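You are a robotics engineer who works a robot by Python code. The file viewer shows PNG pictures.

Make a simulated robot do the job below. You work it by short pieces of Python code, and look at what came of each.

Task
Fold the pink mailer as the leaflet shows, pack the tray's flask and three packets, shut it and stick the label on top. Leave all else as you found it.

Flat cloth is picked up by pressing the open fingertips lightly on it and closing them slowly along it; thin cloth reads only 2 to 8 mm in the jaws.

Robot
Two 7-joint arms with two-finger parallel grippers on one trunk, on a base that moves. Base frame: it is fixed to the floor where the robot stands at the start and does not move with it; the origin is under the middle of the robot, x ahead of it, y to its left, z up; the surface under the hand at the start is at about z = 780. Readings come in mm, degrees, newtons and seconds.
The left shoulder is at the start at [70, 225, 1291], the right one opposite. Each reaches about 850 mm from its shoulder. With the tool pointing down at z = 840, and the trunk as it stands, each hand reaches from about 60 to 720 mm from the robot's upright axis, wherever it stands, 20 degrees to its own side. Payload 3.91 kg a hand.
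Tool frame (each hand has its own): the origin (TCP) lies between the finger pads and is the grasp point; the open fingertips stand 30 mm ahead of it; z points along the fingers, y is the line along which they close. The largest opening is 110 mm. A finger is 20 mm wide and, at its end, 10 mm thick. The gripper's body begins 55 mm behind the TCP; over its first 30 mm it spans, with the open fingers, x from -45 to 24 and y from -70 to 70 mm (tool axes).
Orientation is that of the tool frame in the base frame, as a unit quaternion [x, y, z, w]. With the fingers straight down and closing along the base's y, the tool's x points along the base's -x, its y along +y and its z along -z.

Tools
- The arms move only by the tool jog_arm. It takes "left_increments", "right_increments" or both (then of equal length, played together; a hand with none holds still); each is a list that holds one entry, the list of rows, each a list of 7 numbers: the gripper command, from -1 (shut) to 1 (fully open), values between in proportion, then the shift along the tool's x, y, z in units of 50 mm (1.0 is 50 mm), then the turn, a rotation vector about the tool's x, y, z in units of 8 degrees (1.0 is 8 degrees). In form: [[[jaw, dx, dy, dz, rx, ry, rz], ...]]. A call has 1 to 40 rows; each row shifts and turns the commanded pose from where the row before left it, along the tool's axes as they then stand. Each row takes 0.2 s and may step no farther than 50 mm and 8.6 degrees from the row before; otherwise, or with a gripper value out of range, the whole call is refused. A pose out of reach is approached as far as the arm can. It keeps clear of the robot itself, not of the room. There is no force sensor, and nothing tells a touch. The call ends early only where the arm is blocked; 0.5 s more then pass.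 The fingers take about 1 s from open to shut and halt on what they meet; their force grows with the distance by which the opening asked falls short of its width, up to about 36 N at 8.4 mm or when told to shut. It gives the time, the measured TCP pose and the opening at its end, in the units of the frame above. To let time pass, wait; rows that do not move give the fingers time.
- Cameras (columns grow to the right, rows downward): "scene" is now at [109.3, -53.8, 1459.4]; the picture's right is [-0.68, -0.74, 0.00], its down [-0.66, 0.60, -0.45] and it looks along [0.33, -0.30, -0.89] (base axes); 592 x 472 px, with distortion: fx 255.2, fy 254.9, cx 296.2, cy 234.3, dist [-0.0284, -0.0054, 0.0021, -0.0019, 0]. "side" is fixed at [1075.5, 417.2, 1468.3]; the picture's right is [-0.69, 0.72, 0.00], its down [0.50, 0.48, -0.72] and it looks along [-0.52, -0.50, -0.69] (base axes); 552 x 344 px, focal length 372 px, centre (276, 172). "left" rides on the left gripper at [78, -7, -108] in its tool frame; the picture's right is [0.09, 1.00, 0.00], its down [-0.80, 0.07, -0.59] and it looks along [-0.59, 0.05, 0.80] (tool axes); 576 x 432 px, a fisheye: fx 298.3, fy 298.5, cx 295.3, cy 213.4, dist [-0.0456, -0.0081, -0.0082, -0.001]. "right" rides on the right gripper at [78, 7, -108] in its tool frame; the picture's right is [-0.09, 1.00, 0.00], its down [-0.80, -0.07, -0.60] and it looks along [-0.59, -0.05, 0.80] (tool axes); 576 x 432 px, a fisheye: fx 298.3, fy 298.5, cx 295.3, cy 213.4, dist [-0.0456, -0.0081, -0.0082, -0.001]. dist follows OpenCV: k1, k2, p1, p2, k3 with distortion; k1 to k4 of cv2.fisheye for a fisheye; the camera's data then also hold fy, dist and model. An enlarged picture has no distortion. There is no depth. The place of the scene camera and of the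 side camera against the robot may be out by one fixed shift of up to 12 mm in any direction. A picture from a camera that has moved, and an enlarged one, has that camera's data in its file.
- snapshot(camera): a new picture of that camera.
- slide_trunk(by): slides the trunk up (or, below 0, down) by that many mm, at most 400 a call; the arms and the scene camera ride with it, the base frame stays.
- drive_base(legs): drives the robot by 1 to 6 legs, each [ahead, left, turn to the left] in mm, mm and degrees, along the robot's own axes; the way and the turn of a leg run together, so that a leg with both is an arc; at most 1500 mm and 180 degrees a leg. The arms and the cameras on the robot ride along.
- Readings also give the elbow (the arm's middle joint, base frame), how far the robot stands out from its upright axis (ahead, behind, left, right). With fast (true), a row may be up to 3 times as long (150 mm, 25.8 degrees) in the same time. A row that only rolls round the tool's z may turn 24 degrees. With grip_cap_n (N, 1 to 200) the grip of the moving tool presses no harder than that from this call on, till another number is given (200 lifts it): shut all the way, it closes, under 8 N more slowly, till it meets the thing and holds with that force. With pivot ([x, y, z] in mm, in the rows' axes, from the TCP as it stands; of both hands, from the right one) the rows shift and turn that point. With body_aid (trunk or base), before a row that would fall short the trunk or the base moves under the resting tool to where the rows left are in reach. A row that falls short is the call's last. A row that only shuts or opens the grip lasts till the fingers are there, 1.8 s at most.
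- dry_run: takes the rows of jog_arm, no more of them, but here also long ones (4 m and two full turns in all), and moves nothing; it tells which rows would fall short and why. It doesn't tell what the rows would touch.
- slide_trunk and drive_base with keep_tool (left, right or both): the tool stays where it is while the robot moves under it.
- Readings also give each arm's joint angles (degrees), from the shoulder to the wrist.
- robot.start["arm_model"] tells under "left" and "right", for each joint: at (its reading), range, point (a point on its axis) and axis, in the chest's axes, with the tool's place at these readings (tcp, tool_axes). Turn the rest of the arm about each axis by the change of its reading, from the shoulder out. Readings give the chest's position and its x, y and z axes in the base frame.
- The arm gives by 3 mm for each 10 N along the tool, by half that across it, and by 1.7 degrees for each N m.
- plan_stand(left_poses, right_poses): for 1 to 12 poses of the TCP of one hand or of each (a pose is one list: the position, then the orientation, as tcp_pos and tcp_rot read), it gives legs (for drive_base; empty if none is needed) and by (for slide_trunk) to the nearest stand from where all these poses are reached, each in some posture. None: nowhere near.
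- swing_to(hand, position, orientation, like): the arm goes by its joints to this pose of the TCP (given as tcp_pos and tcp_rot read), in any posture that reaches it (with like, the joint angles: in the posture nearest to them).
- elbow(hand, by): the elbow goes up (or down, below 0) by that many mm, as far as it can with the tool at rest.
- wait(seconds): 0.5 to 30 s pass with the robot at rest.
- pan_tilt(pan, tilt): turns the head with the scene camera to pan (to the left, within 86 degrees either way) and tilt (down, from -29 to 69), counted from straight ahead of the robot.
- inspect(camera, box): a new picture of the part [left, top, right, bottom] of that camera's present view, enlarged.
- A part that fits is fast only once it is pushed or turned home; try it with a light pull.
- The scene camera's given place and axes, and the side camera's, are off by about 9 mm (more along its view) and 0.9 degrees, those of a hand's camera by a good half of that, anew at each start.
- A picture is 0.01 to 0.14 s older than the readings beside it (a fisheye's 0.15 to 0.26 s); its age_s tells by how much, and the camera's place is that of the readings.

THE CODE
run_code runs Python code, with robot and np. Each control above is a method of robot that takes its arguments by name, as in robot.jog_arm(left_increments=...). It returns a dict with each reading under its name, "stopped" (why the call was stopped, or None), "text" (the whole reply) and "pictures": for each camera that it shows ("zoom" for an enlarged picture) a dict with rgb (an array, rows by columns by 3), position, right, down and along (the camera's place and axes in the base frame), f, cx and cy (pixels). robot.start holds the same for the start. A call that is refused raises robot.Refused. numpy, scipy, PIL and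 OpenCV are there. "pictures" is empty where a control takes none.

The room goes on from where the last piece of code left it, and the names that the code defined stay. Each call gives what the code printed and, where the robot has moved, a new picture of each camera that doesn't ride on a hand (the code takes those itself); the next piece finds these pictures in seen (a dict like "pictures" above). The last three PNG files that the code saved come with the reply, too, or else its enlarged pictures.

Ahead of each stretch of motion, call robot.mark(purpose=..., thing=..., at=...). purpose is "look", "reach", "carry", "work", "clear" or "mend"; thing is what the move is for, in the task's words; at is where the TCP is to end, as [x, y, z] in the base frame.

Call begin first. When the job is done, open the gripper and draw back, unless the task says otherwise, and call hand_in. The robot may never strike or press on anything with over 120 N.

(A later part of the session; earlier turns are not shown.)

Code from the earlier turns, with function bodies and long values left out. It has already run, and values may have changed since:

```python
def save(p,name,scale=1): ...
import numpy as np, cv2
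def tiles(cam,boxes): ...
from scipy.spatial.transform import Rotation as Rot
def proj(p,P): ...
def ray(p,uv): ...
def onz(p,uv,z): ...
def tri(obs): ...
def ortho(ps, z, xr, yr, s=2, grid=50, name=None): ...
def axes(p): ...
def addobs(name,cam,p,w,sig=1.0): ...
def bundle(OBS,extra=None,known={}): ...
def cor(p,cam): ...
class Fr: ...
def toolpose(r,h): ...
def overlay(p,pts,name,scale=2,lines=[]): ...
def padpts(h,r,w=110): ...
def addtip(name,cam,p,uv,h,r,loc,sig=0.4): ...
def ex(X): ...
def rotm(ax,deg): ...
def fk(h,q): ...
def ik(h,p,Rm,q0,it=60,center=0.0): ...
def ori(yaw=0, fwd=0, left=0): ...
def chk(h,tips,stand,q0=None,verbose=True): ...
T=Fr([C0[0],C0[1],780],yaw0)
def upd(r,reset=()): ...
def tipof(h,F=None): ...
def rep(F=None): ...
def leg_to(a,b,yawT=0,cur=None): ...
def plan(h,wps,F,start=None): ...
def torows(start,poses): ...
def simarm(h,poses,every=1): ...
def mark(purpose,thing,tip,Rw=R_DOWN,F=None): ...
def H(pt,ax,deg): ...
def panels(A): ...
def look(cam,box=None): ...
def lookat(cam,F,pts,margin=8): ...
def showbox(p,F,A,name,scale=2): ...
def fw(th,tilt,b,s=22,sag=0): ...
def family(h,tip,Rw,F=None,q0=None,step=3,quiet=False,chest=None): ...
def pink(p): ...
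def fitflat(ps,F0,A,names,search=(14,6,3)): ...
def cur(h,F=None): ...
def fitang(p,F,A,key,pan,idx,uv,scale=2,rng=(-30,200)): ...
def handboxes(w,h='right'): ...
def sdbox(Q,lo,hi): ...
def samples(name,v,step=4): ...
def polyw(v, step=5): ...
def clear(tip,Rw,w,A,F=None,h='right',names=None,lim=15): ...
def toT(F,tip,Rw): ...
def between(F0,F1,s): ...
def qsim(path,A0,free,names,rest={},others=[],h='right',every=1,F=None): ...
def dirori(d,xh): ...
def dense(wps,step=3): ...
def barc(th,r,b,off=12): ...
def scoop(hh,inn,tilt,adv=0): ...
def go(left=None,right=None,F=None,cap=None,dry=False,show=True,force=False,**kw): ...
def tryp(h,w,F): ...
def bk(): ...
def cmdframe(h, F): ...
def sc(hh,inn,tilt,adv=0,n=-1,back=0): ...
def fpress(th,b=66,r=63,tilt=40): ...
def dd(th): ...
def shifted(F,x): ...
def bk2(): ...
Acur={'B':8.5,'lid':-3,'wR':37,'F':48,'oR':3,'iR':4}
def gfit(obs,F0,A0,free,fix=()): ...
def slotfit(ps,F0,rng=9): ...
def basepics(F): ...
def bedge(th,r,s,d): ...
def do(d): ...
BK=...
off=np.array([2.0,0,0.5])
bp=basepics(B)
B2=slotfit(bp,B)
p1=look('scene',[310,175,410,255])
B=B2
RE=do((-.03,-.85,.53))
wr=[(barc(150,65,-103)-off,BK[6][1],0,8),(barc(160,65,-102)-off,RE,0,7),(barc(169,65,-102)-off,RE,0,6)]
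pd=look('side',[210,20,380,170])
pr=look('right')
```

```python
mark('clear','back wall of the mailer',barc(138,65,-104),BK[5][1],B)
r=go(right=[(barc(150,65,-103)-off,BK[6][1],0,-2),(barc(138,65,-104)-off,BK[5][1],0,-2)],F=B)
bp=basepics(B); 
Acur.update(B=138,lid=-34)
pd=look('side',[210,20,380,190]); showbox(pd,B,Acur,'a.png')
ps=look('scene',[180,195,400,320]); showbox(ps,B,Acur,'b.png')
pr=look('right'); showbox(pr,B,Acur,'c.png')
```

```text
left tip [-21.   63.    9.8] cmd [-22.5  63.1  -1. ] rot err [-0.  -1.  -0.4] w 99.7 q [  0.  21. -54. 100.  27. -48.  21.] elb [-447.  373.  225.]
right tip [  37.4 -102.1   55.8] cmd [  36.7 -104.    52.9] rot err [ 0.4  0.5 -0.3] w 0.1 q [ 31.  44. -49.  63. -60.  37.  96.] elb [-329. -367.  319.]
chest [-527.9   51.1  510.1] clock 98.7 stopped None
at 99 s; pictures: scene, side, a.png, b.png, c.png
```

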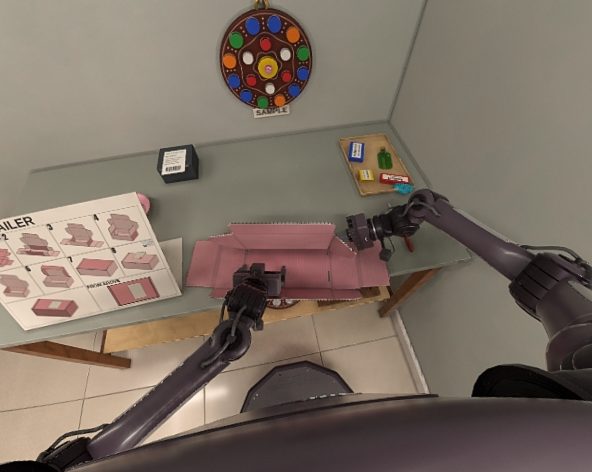

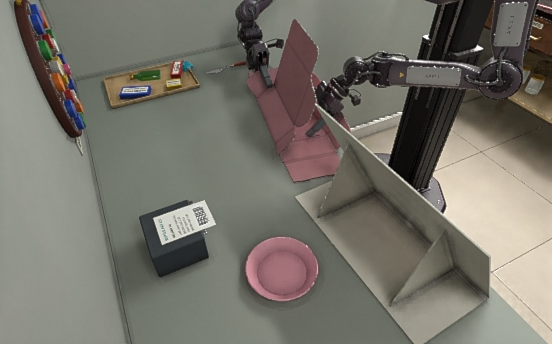

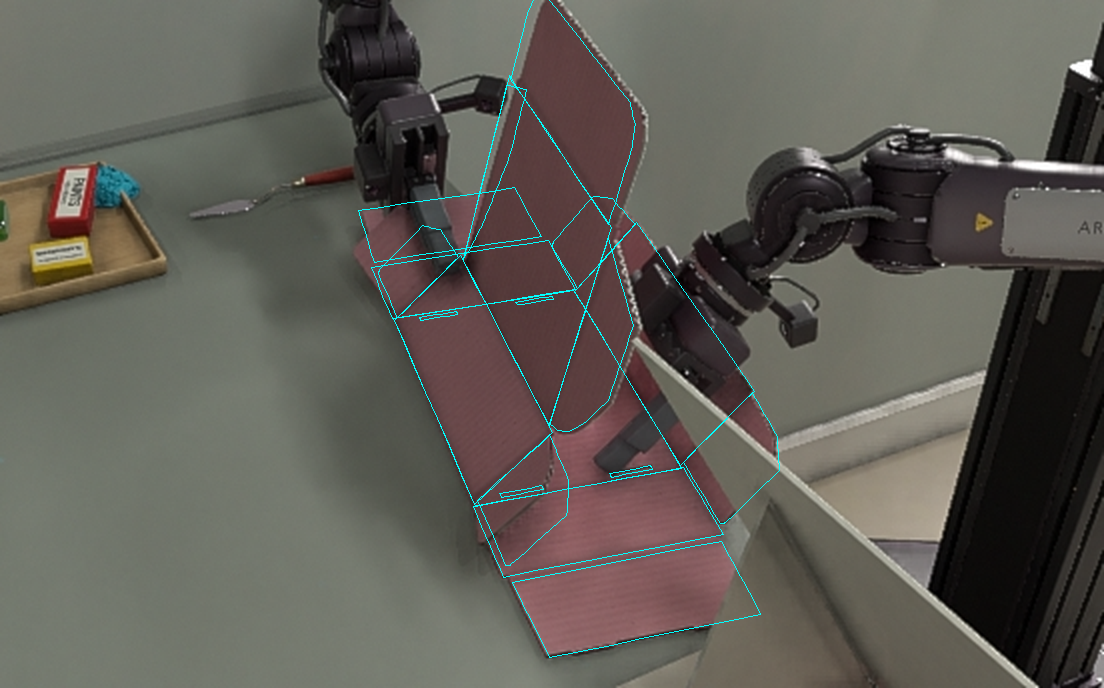

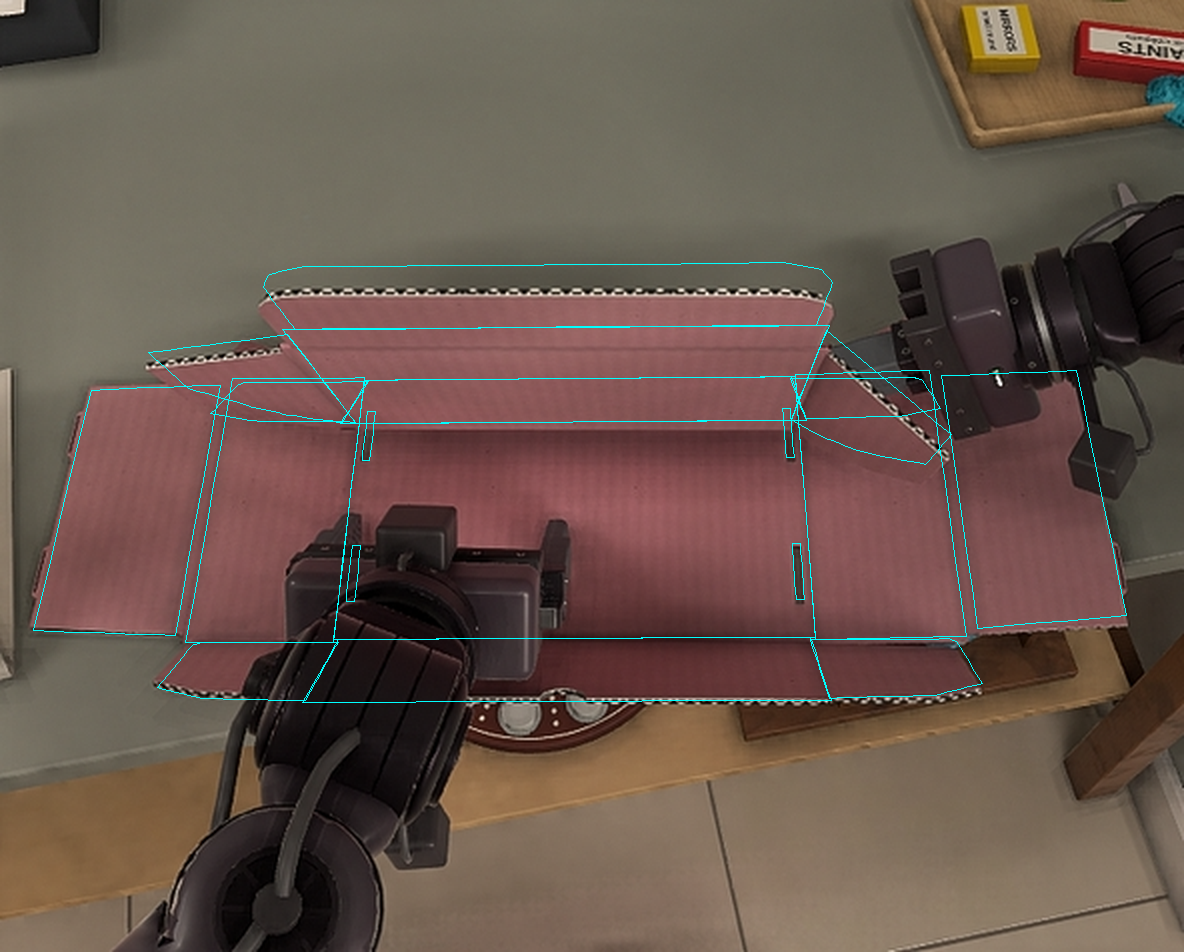

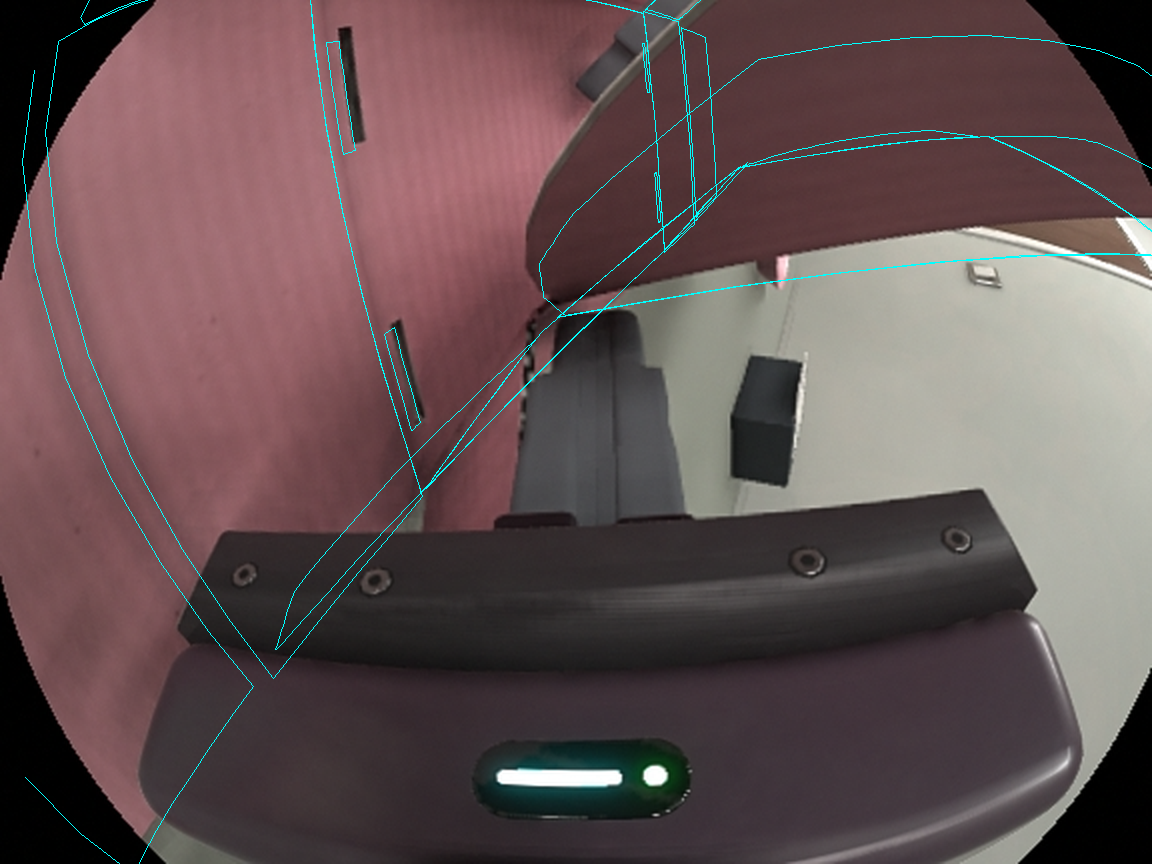

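```python
import inspect as _i
rep(B)
print(Acur)
```

```text
left tip [-21.   63.    9.8] cmd [-22.5  63.1  -1. ] rot err [-0.  -1.  -0.4] w 99.7 q [  0.  21. -54. 100.  27. -48.  21.] elb [-447.  373.  225.]
right tip [  37.4 -102.1   55.8] cmd [  36.7 -104.    52.9] rot err [ 0.4  0.5 -0.3] w 0.1 q [ 31.  44. -49.  63. -60.  37.  96.] elb [-329. -367.  319.]
chest [-527.9   51.1  510.1] clock 98.7 stopped None
{'B': 138, 'lid': -34, 'wR': 36, 'F': 48, 'oR': 3, 'iR': 4, 'eBR': 0, 'eBL': 0}
at 99 s; pictures: none, as the robot has not moved
```

```python
Acur.update(eBR=-35,eBL=-35)
p=lookat('side',B,[(-200,-300,0),(-200,300,0),(300,-300,0),(300,300,0),(0,-200,250),(0,200,250)])
save(p,'a.png',1.5); 
p2=lookat('scene',B,[(-200,-300,0),(-200,300,0),(300,-300,0),(300,300,0),(0,-200,250),(0,200,250)])
save(p2,'b.png',1.5)
p3=look('right'); save(p3,'c.png',1.5)
print(p['rgb'].shape,p2['rgb'].shape)
```

```text
(344, 552, 3) (476, 592, 3)
at 99 s; pictures: a.png, b.png, c.png
```

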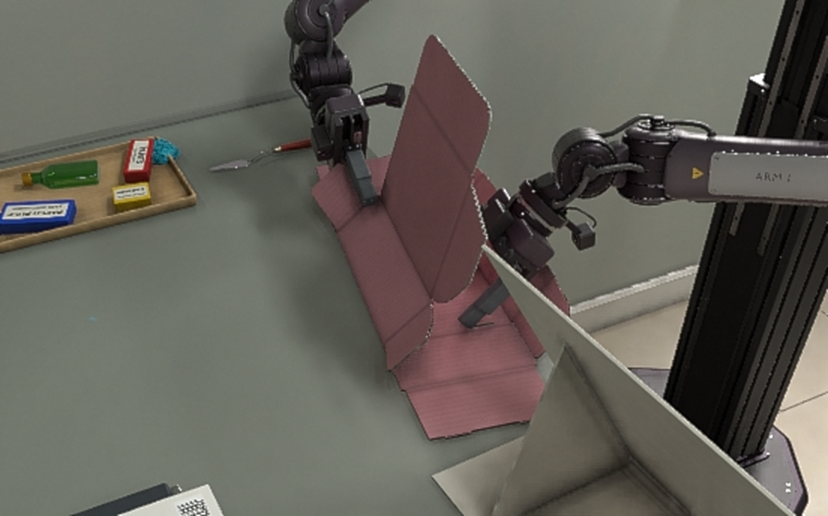

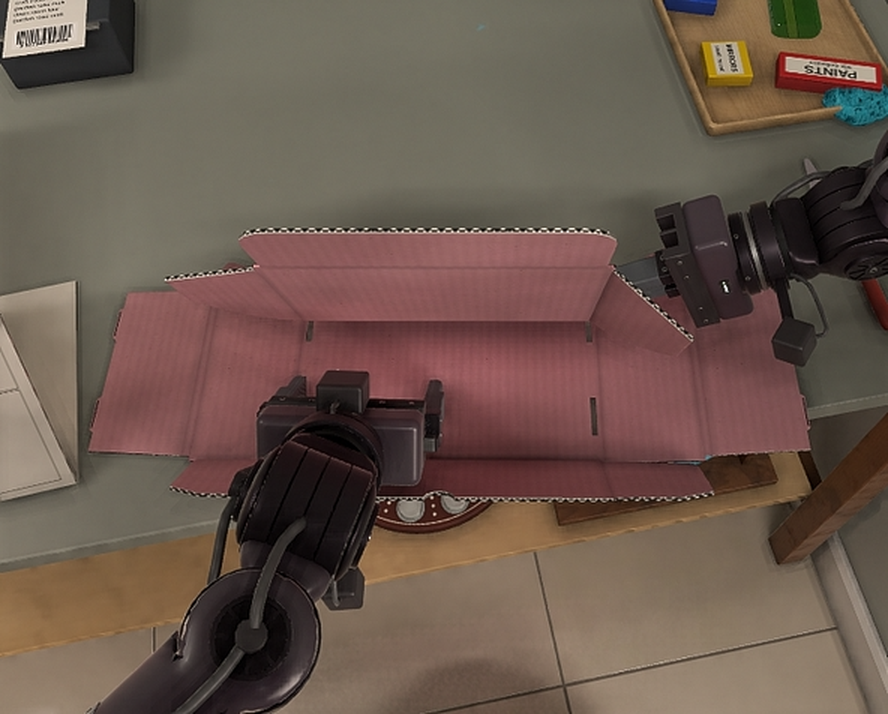

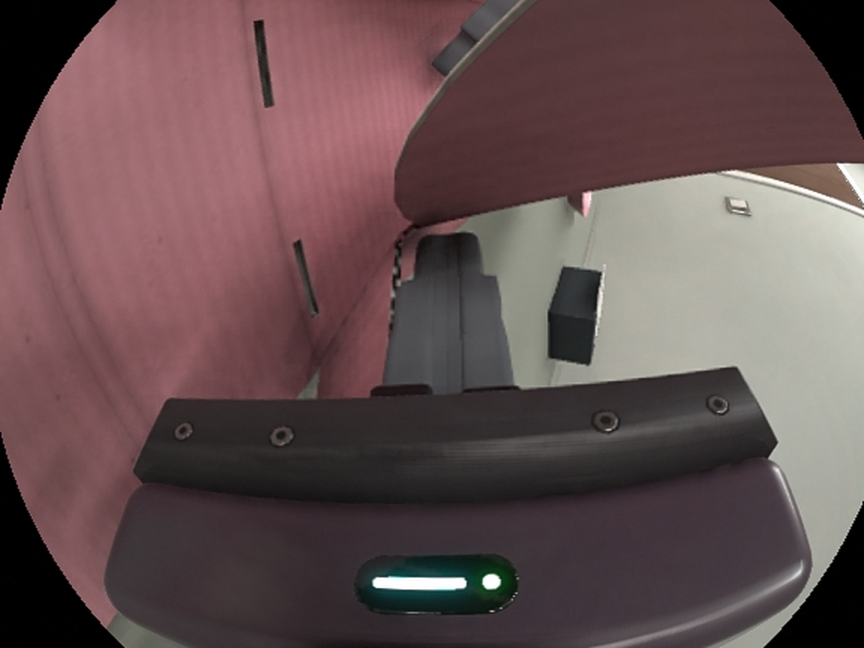

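```python
showbox(p,B,Acur,'a.png',2); showbox(p2,B,Acur,'b.png',2); showbox(p3,B,Acur,'c.png',2)
print(T.l(B.w([0,0,0])), clear(*cur('right',B),Acur,B))
```

```text
[-56.8  11.1   0. ] {'B': '-3 tip-', 'lid': '4 tip-', 'eBR': '-9 fin-', 'wR': '5 tip-'}
at 99 s; pictures: a.png, b.png, c.png
```

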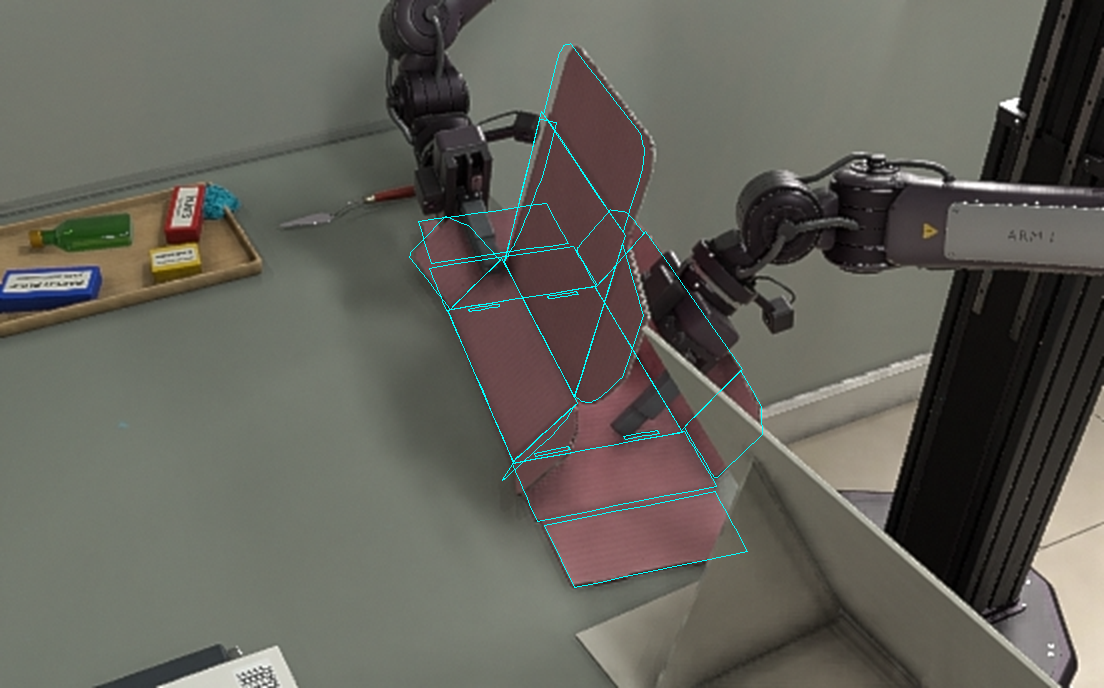

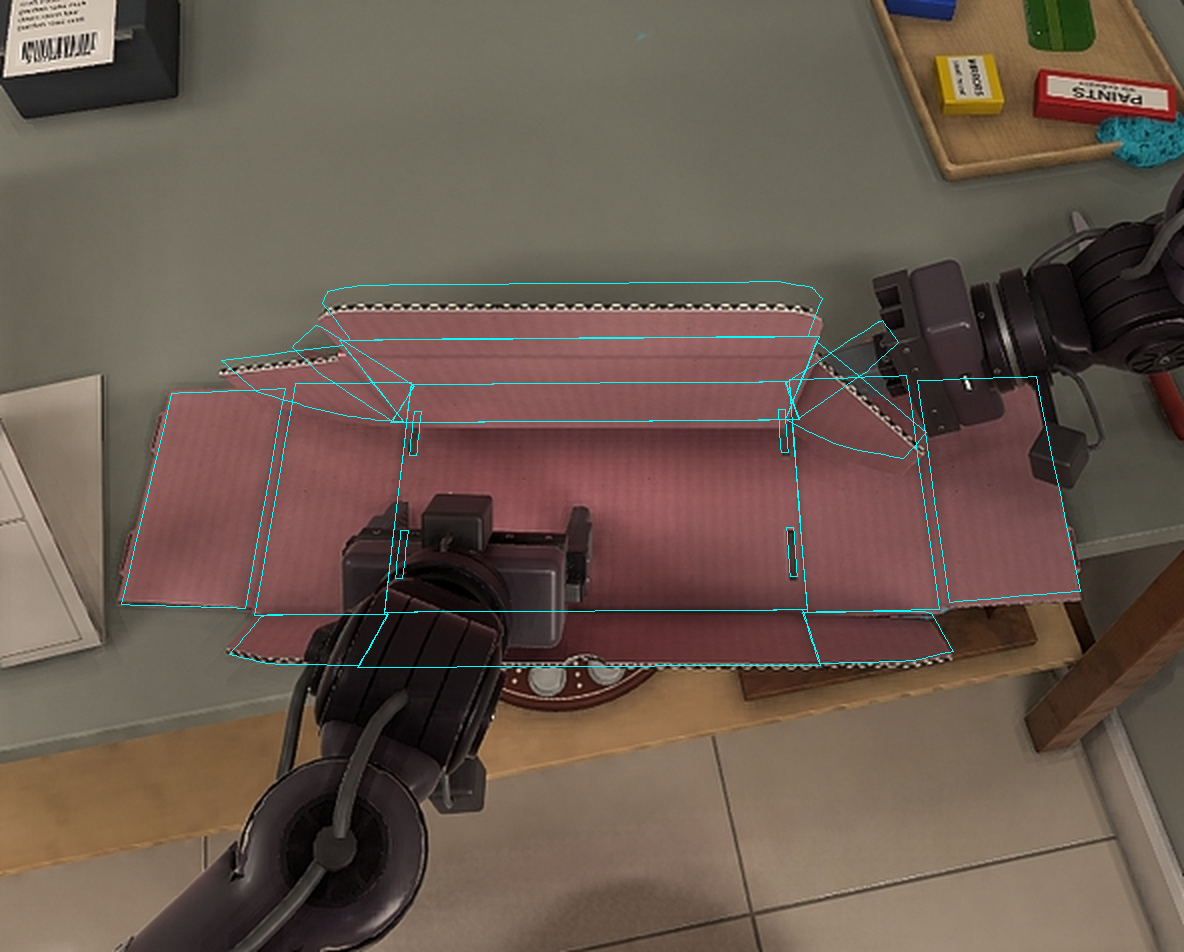

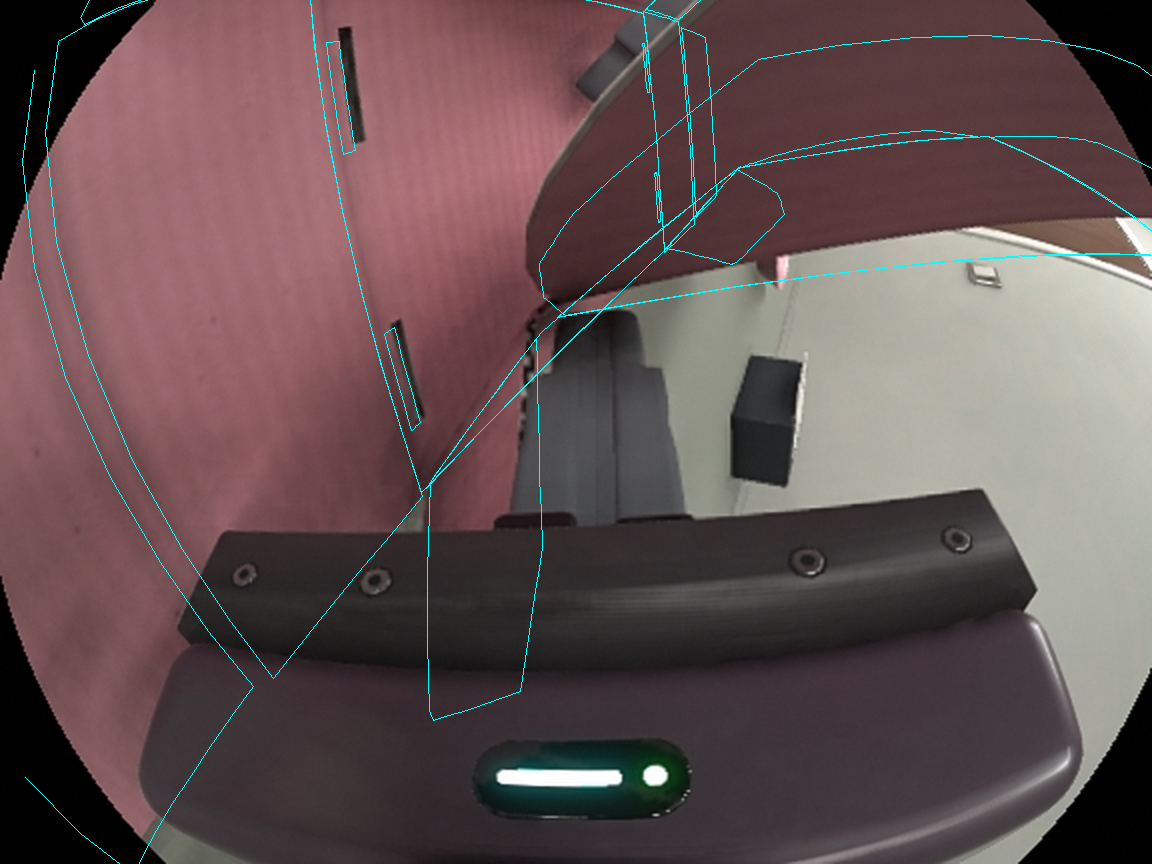

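```python
B=slotfit(basepics(B),B)
Acur.update(B=139,lid=-33,eBR=-20,eBL=-20)
t0,R0,w0=cur('right',B); print(t0,R0.round(2))
for th in (138,120,100,80,70): print(th,barc(th,62,-104).round(1))
def relpath():
    wps=[]
    for th,b,d in[(128,-105,(.08,-.92,.39)),(114,-107,(.12,-.91,.39)),(100,-110,(.16,-.9,.4)),(86,-114,(.2,-.89,.4)),(72,-120,(.2,-.89,.4))]:
        wps.append((barc(th,60,b,14),dirori(d,(-1,0,0.0)),0,-2))
    return wps
wps=relpath()
print(go(right=wps,F=B,dry=True))
```

```text
slots 1 shift [-2.75, 0.5, -0.0] res 0.0 T [-59.4  12.1] -10.31
[  39.5 -104.5   52.9] [[-1.  -0.  -0.1]
 [-0.1  0.4  0.9]
 [ 0.   0.9 -0.4]]
138 [  41.  -104.    51.4]
120 [  58.4 -104.    60.7]
100 [  80.1 -104.    64.1]
80 [ 101.6 -104.    60. ]
70 [ 111.5 -104.    55.2]
10 rows; every row is in reach
right max ik err 0.0 end q [  61.   22. -104.   17.  -50.   80.  101.] elb [-214. -264.  368.]
{'right': [[array([ 331.2, -363.7,  846.6]), array([[-0.9,  0.2,  0.4],
       [ 0.5,  0.3,  0.8],
       [ 0. ,  0.9, -0.4]]), 0.0], [array([ 337.2, -367.5,  848.6]), array([[-0.9,  0.2,  0.4],
       [ 0.4,  0.3,  0.8],
       [ 0. ,  0.9, -0.4]]), 0.0], [array([ 343.4, -372.3,  850.9]), array([[-0.9,  0.2,  0.4],
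       [ 0.4,  0.3,  0.8],
       [ 0. ,  0.9, -0.4]]), 0.0], [array([ 349.6, -377. ,  853.2]), array([[-0.9,  0.2,  0.4],
       [ 0.4,  0.3,  0.8],
       [ 0. ,  0.9, -0.4]]), 0.0], [array([ 355.9, -382.3,  853.9]), array([[-0.9,  0.2,  0.3],
       [ 0.4,  0.3,  0.9],
       [ 0.1,  0.9, -0.4]]), 0.0], [array([ 362.2, -387.6,  854.5]), array([[-0.9,  0.2,  0.3],
       [ 0.4,  0.3,  0.9],
       [ 0.1,  0.9, -0.4]]), 0.0], [array([ 368.1, -393.3,  853.2]), array([[-0.9,  0.2,  0.3],
       [ 0.4,  0.4,  0.9],
       [ 0.1,  0.9, -0.4]]), 0.0], [array([ 374. , -398.9,  851.9]), array([[-0.9,  0.2,  0.3],
       [ 0.3,  0.4,  0.9],
       [ 0.1,  0.9, -0.4]]), 0.0], [array([ 378.4, -405. ,  848.9]), array([[-0.9,  0.2,  0.3],
       [ 0.3,  0.4,  0.9],
       [ 0.1,  0.9, -0.4]]), 0.0], [array([ 382.7, -411.1,  845.8]), array([[-0.9,  0.2,  0.3],
       [ 0.3,  0.4,  0.9],
       [ 0.1,  0.9, -0.4]]), 0.0]]}
at 99 s; pictures: scene, side, 309_zoom.png, 311_zoom.png
```

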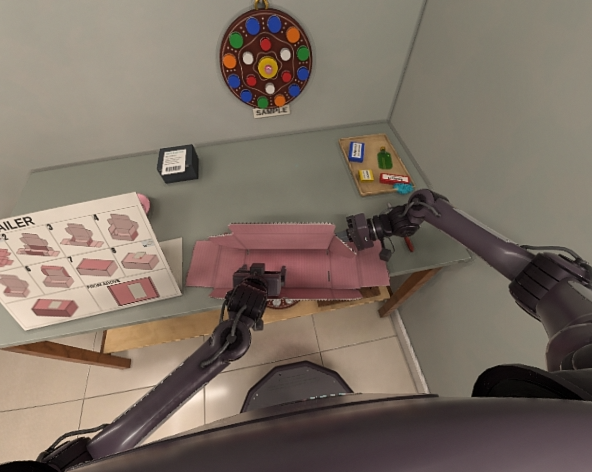

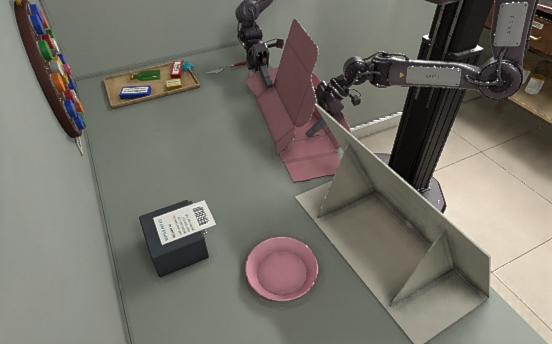

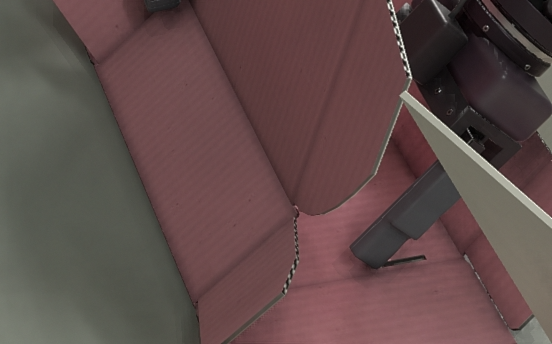

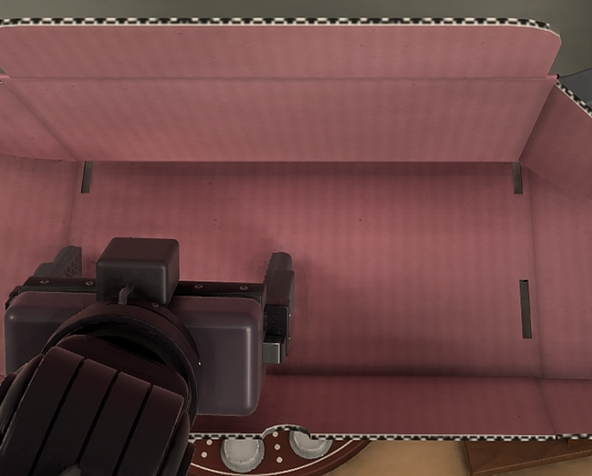

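```python
def relpath():
    wps=[]
    for th,b,d in[(128,-106,(.06,-.92,.39)),(114,-108,(.06,-.92,.39)),(100,-112,(.06,-.92,.39)),(86,-120,(.04,-.92,.39)),(72,-132,(.0,-.92,.39))]:
        wps.append((barc(th,60,b,13),dirori(d,(-1,0,0.0)),0,-2))
    return wps
wps=relpath()
_=go(right=wps,F=B,dry=True)
_=qsim(dense([cur('right',B)]+[w[:3] for w in wps]),Acur,['B','lid','eBR','wR'],['B','lid','eBR','wR'],rest={'B':75,'lid':-33,'eBR':-20,'wR':36},every=2)
```

```text
10 rows; every row is in reach
right max ik err 0.0 end q [ 47.  36. -62.  38. -63.  48.  89.] elb [-270. -334.  346.]
0 [  42. -105.   54.] {'B': 138, 'lid': -32, 'eBR': -13, 'wR': 36} ['B:tip- 5.5N', 'eBR:rail 3.2N']
2 [  47. -105.   55.] {'B': 131, 'lid': -33, 'eBR': -9, 'wR': 36} ['B:tip- 7.5N', 'eBR:fin- 0.7N', 'eBR:rail 1.1N']
4 [  52. -106.   56.] {'B': 127, 'lid': -33, 'eBR': -10, 'wR': 36} ['B:tip- 9.6N', 'eBR:fin- 1.2N']
6 [  57. -107.   58.] {'B': 123, 'lid': -33, 'eBR': -11, 'wR': 36} ['B:tip- 6.1N', 'eBR:fin- 1.0N']
8 [  62. -107.   59.] {'B': 117, 'lid': -33, 'eBR': -6, 'wR': 36} ['B:tip- 9.1N', 'eBR:fin- 2.1N']
10 [  66. -108.   61.] {'B': 114, 'lid': -33, 'eBR': -10, 'wR': 36} ['B:tip- 4.1N', 'eBR:fin- 1.3N']
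12 [  71. -109.   62.] {'B': 109, 'lid': -34, 'eBR': -7, 'wR': 36} ['B:tip- 3.7N', 'eBR:fin- 1.5N']
14 [  76. -111.   62.] {'B': 104, 'lid': -34, 'eBR': -6, 'wR': 36} ['B:tip- 2.6N', 'eBR:fin- 1.4N']
16 [  81. -112.   62.] {'B': 99, 'lid': -34, 'eBR': -5, 'wR': 36} ['B:tip- 2.2N', 'eBR:fin- 1.3N']
18 [  86. -115.   62.] {'B': 94, 'lid': -34, 'eBR': -3, 'wR': 36} ['B:tip- 1.4N', 'eBR:fin- 1.3N', 'eBR:tip- 0.0N']
20 [  91. -117.   61.] {'B': 89, 'lid': -34, 'eBR': -2, 'wR': 36} ['eBR:fin+ 0.9N', 'eBR:fin- 0.9N']
22 [  96. -120.   60.] {'B': 86, 'lid': -34, 'eBR': -2, 'wR': 36} ['eBR:fin+ 0.7N', 'eBR:fin- 0.7N']
24 [ 100. -123.   58.] {'B': 83, 'lid': -35, 'eBR': -2, 'wR': 36} ['eBR:fin+ 0.5N', 'eBR:fin- 0.5N']
26 [ 104. -127.   57.] {'B': 80, 'lid': -35, 'eBR': -2, 'wR': 36} ['eBR:fin- 0.8N']
28 [ 108. -130.   55.] {'B': 79, 'lid': -35, 'eBR': -5, 'wR': 36} ['eBR:fin- 0.7N']
29 [ 110. -132.   54.] {'B': 79, 'lid': -35, 'eBR': -6, 'wR': 36} ['eBR:fin- 0.6N']
at 99 s; pictures: scene, side
```

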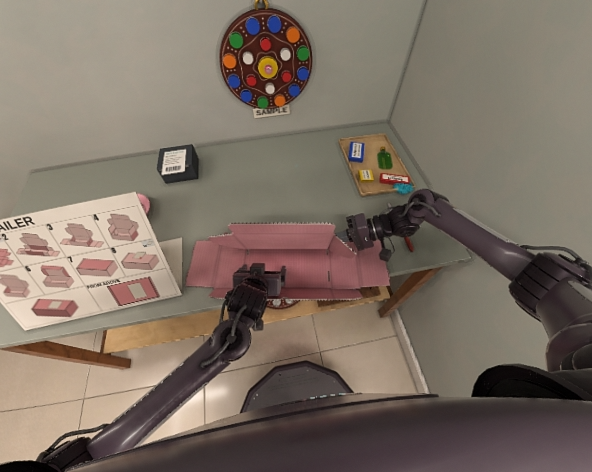

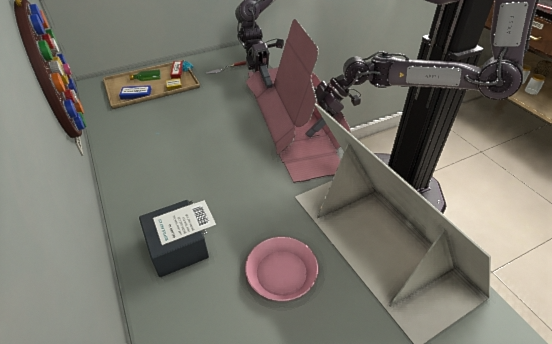

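```python
mark('clear','mailer back wall',wps[-1][0],wps[-1][1],B)
r=go(right=wps,F=B)
Acur.update(B=79,eBR=-6)
def views(A=None,pts=[(-200,-300,0),(-200,300,0),(300,-300,0),(300,300,0),(0,-200,200),(0,200,200)],hand=None,ov=True):
    global p,p2,p3
    p=lookat('side',B,pts); p2=lookat('scene',B,pts)
    if ov: showbox(p,B,A or Acur,'a.png',2); showbox(p2,B,A or Acur,'b.png',2)
    else: save(p,'a.png',2); save(p2,'b.png',2)
    if hand:
        p3=look(hand)
        if ov: showbox(p3,B,A or Acur,'c.png',1.5)
        else: save(p3,'c.png',1.5)
views(hand='right')
```

```text
left tip [-18.2  62.3   9.7] cmd [-19.7  62.6  -1. ] rot err [-0.  -1.  -0.4] w 99.7 q [  0.  21. -54. 101.  28. -48.  21.] elb [-447.  373.  225.]
right tip [ 109.3 -129.1   53.7] cmd [ 109.9 -132.    54. ] rot err [0.3 0.2 0. ] w 0.1 q [ 46.  36. -61.  39. -64.  47.  89.] elb [-270. -336.  344.]
chest [-525.6   50.6  510. ] clock 101.7 stopped None
at 102 s; pictures: scene, side, a.png, b.png, c.png
```

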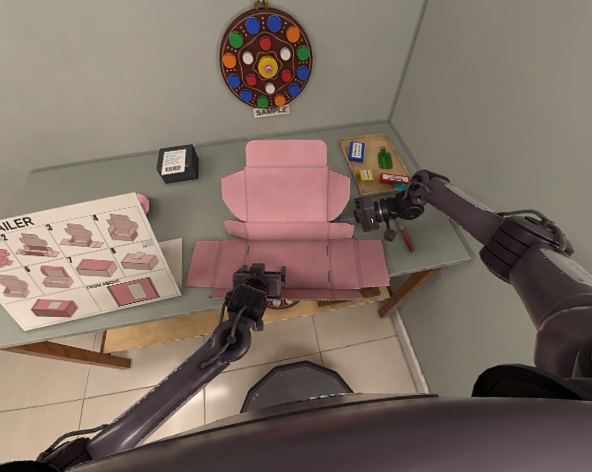

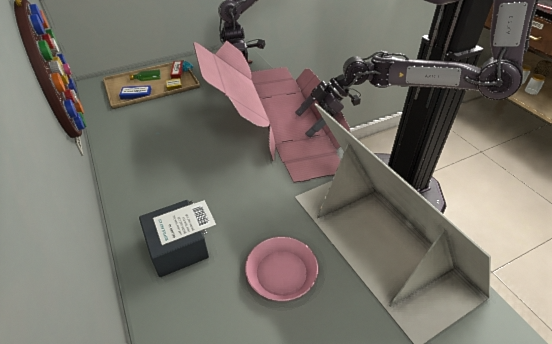

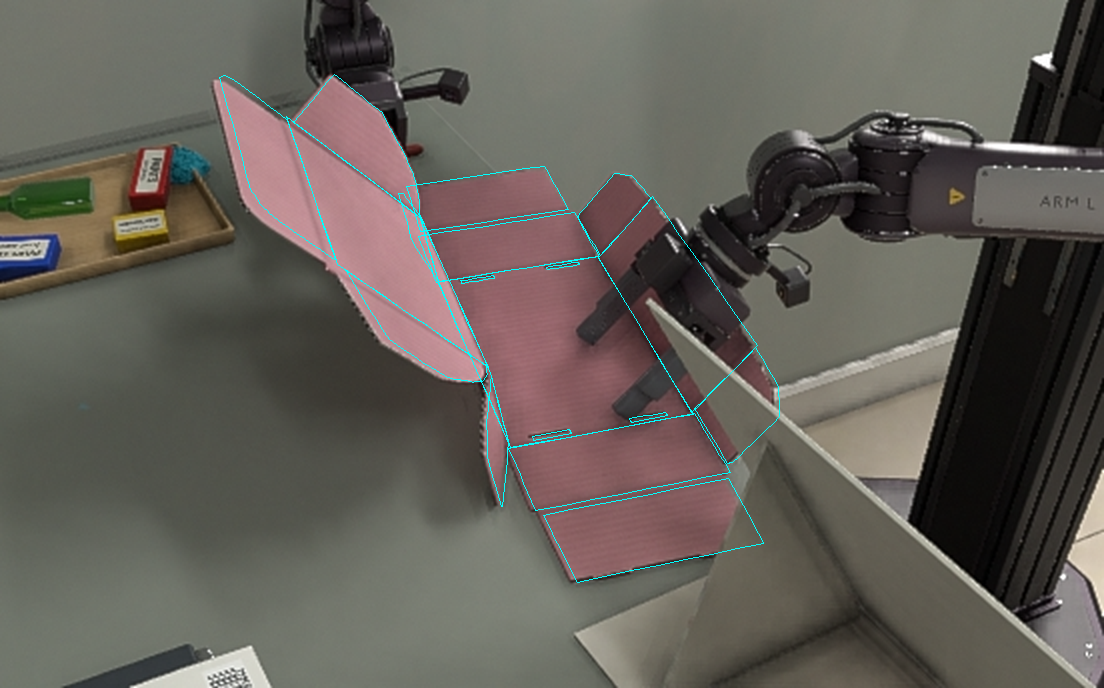

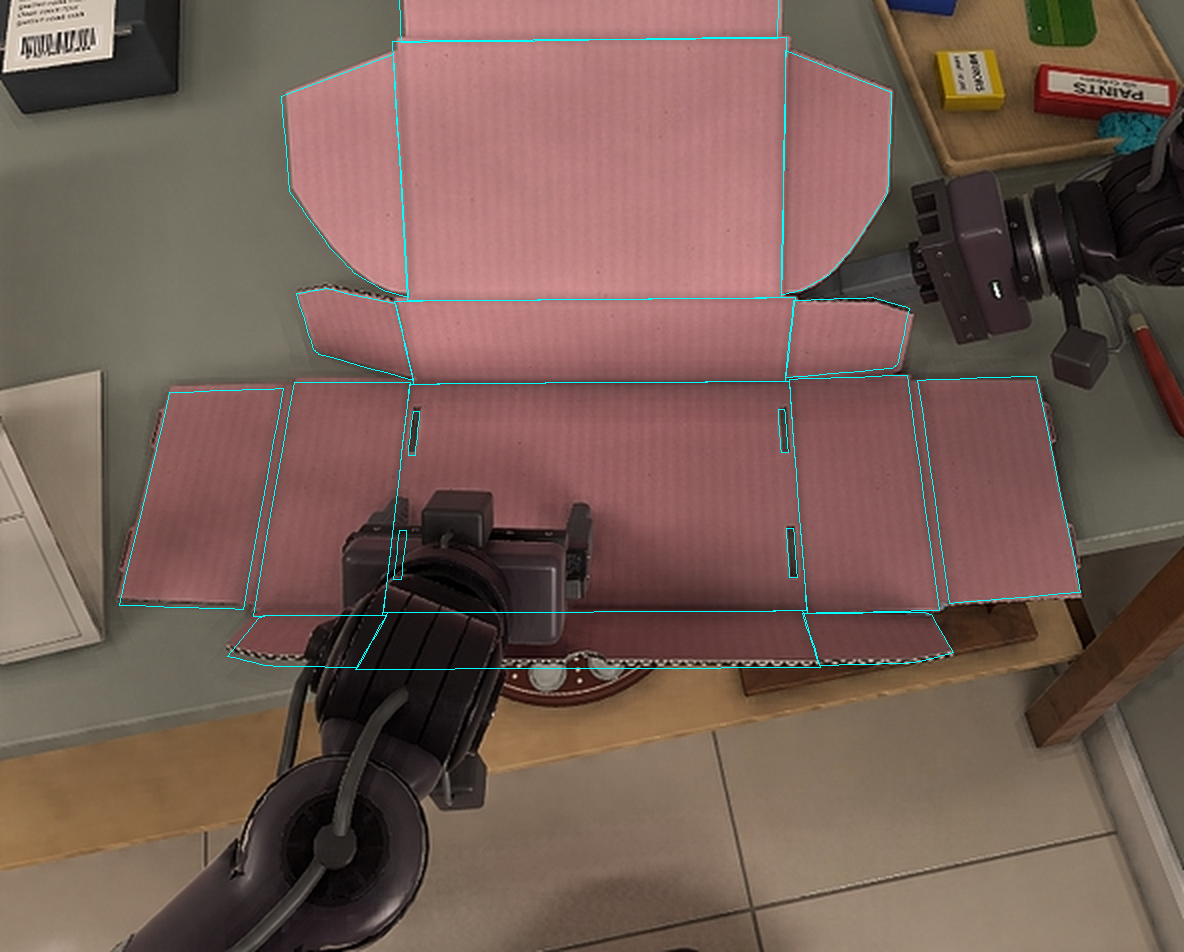

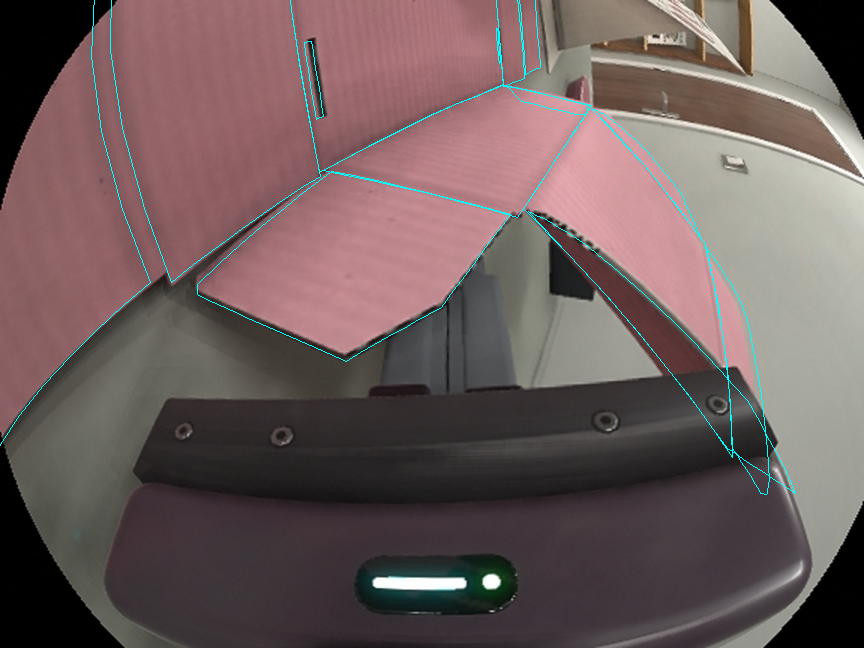

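```python
B=slotfit(basepics(B),B)
Acur.update(B=78,F=50,eBR=-8,eBL=-20)
RH=ori(0,15,0)
tR,RR,_=cur('right',B); tL,RL_,_=cur('left',B)
wR=[((112,-192,92),RR,0,-3),((55,-150,112),between(RR,RH,0.45) if False else Rot.from_rotvec(Rot.from_matrix(RH@RR.T).as_rotvec()*0.45).as_matrix()@RR,40,-4),((42,-70,60),RH,96,-5),((42,-66,14),RH,96,-2),((42,-66,-5.5),RH,96,-3)]
R30=ori(0,30,0)
f0=fw(50,30,42)
wL=[(tL,RL_,100,-2),((-30,63,30),RL_,100,-1),((-85,58,82),ori(0,38,0),55,-3),((-140,46,80),ori(0,33,0),0,-3),(f0[0]+[-7,0,0],R30,0,-3)]
print(f0[0])
def chk(h,wps,A=None,lim=8,step=8,names=None,F=None):
    F=F or B; last=None
    for tip,Rw,w in dense([cur(h,F)]+[x[:3] for x in wps],step):
        c=clear(tip,Rw,w,A or Acur,F,h,names,lim)
        if c: print(h,np.round(tip),round(w),c)
chk('right',wR); chk('left',wL)
_=go(left=wL,right=wR,F=B,dry=True)
```

```text
slots 6 shift [1.99, -0.76, -0.47] res 1.1 T [-57.6  11. ] -10.78
[-127.1   42.    35.1]
right [ 109. -137.   58.] 0 {'eBR': '-3 fin-'}
right [ 110. -143.   62.] 0 {'eBR': '-3 fin-'}
right [ 110. -149.   65.] 0 {'eBR': '-3 fin-'}
right [ 110. -155.   69.] 0 {'eBR': '-2 tip-'}
right [ 110. -161.   73.] 0 {'eBR': '-1 tip-'}
right [ 111. -167.   77.] 0 {'eBR': '-1 tip-'}
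right [ 111. -174.   81.] 0 {'eBR': '2 tip-'}
right [ 42. -66.   8.] 96 {'base': '3 tip+', 'oR': '3 tip-', 'z': '5 tip+'}
right [ 42. -66.   1.] 96 {'base': '-3 tip+', 'oR': '1 tip-', 'z': '-2 tip+'}
right [ 42. -66.  -6.] 96 {'base': '-6 tip+', 'oR': '1 tip-', 'z': '-8 tip+'}
left [-22.  63.  -1.] 100 {'base': '-6 tip-', 'F': '4 cam', 'oL': '1 tip+', 'z': '-8 tip+'}
left [-24.  63.   7.] 100 {'base': '-1 tip-', 'oL': '1 tip+', 'z': '0 tip+'}
left [-26.  63.  14.] 100 {'base': '6 tip-', 'oL': '6 tip+', 'z': '8 tip+'}
left [-137.   44.   58.] 0 {'F': '1 tip-'}
left [-136.   43.   50.] 0 {'F': '0 tip+'}
left [-135.   43.   43.] 0 {'F': '3 tip+'}
left [-134.   42.   35.] 0 {'F': '6 tip+'}
17 rows; every row is in reach
left max ik err 0.0 end q [  0.  27. -70. 116.  53. -68.   9.] elb [-453.  396.  233.]
right max ik err 0.0 end q [ 44.  29. -68.  83. -66. -50. 134.] elb [-265. -299.  320.]
at 102 s; pictures: scene, side, 325_zoom.png, 327_zoom.png
```

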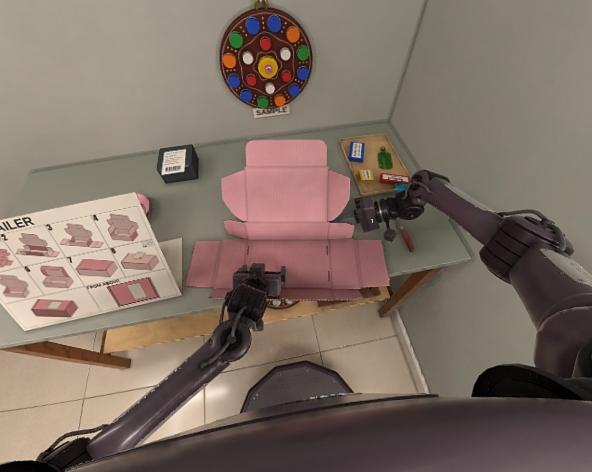

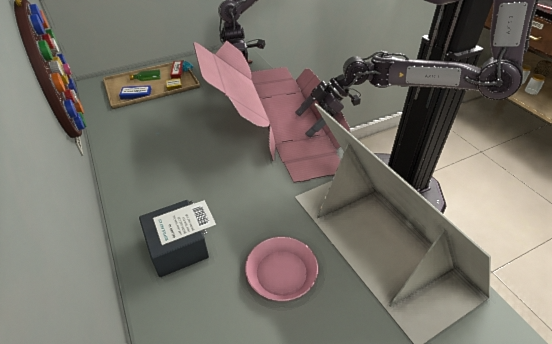

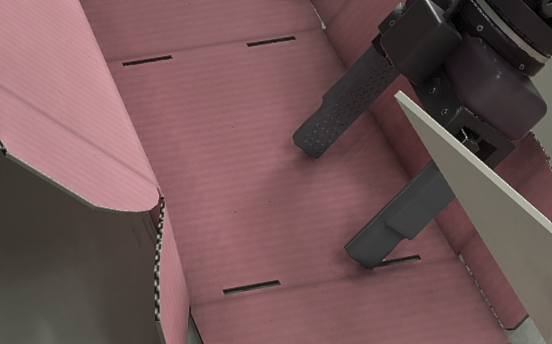

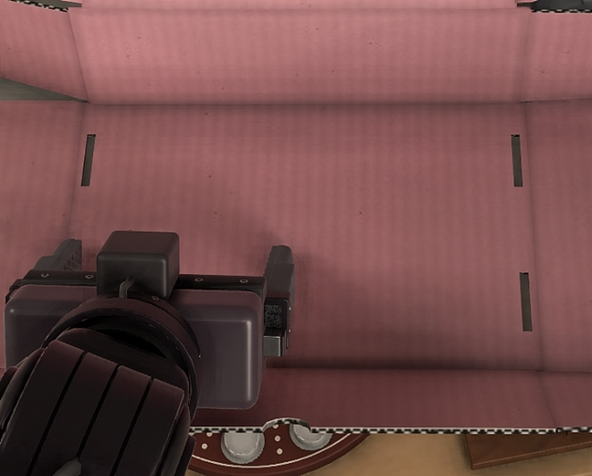

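```python
def between2(R0,R1,s): return Rot.from_rotvec(Rot.from_matrix(R1@R0.T).as_rotvec()*s).as_matrix()@R0
wR=[((115,-192,92),RR,0,-3),((55,-150,112),between2(RR,RH,0.45),40,-4),((42,-66,60),RH,84,-5),((42,-62,14),RH,84,-2),((42,-62,-5.5),RH,84,-3)]
wL=[(tL,RL_,100,-3),((-30,63,30),RL_,100,-1),((-85,58,84),ori(0,38,0),55,-3),((-148,46,80),ori(0,33,0),0,-3),((-147,43,52),R30,0,-2),(f0[0]+[-7,0,0],R30,0,-2)]
chk('left',wL[2:],lim=5,names=['F'])
mark('reach','mailer base and front wall',wL[-1][0],R30,B)
r=go(left=wL,right=wR,F=B)
B=slotfit(basepics(B),B)
views(hand='left')
```

```text
left [-27.  63.   5.] 97 {'z': '-2 tip+'}
left [-31.  62.  11.] 94 {'z': '5 tip+'}
left tip [-135.3   46.1   33.3] cmd [-134.1   42.    35.1] rot err [ 0.1 -0.   0.2] w 0.1 q [ -1.  26. -69. 116.  52. -67.   9.] elb [-454.  390.  237.]
right tip [ 42.2 -60.1   5.6] cmd [ 42.  -62.   -5.5] rot err [ 0.   0.1 -0.4] w 84.0 q [ 45.  27. -68.  82. -68. -50. 136.] elb [-256. -294.  321.]
chest [-526.8   52.4  510.6] clock 106.1 stopped None
slots 6 shift [-0.77, 0.7, -0.58] res 1.3 T [-58.2  11.8] -11.36
at 106 s; pictures: scene, side, a.png, b.png, c.png
```

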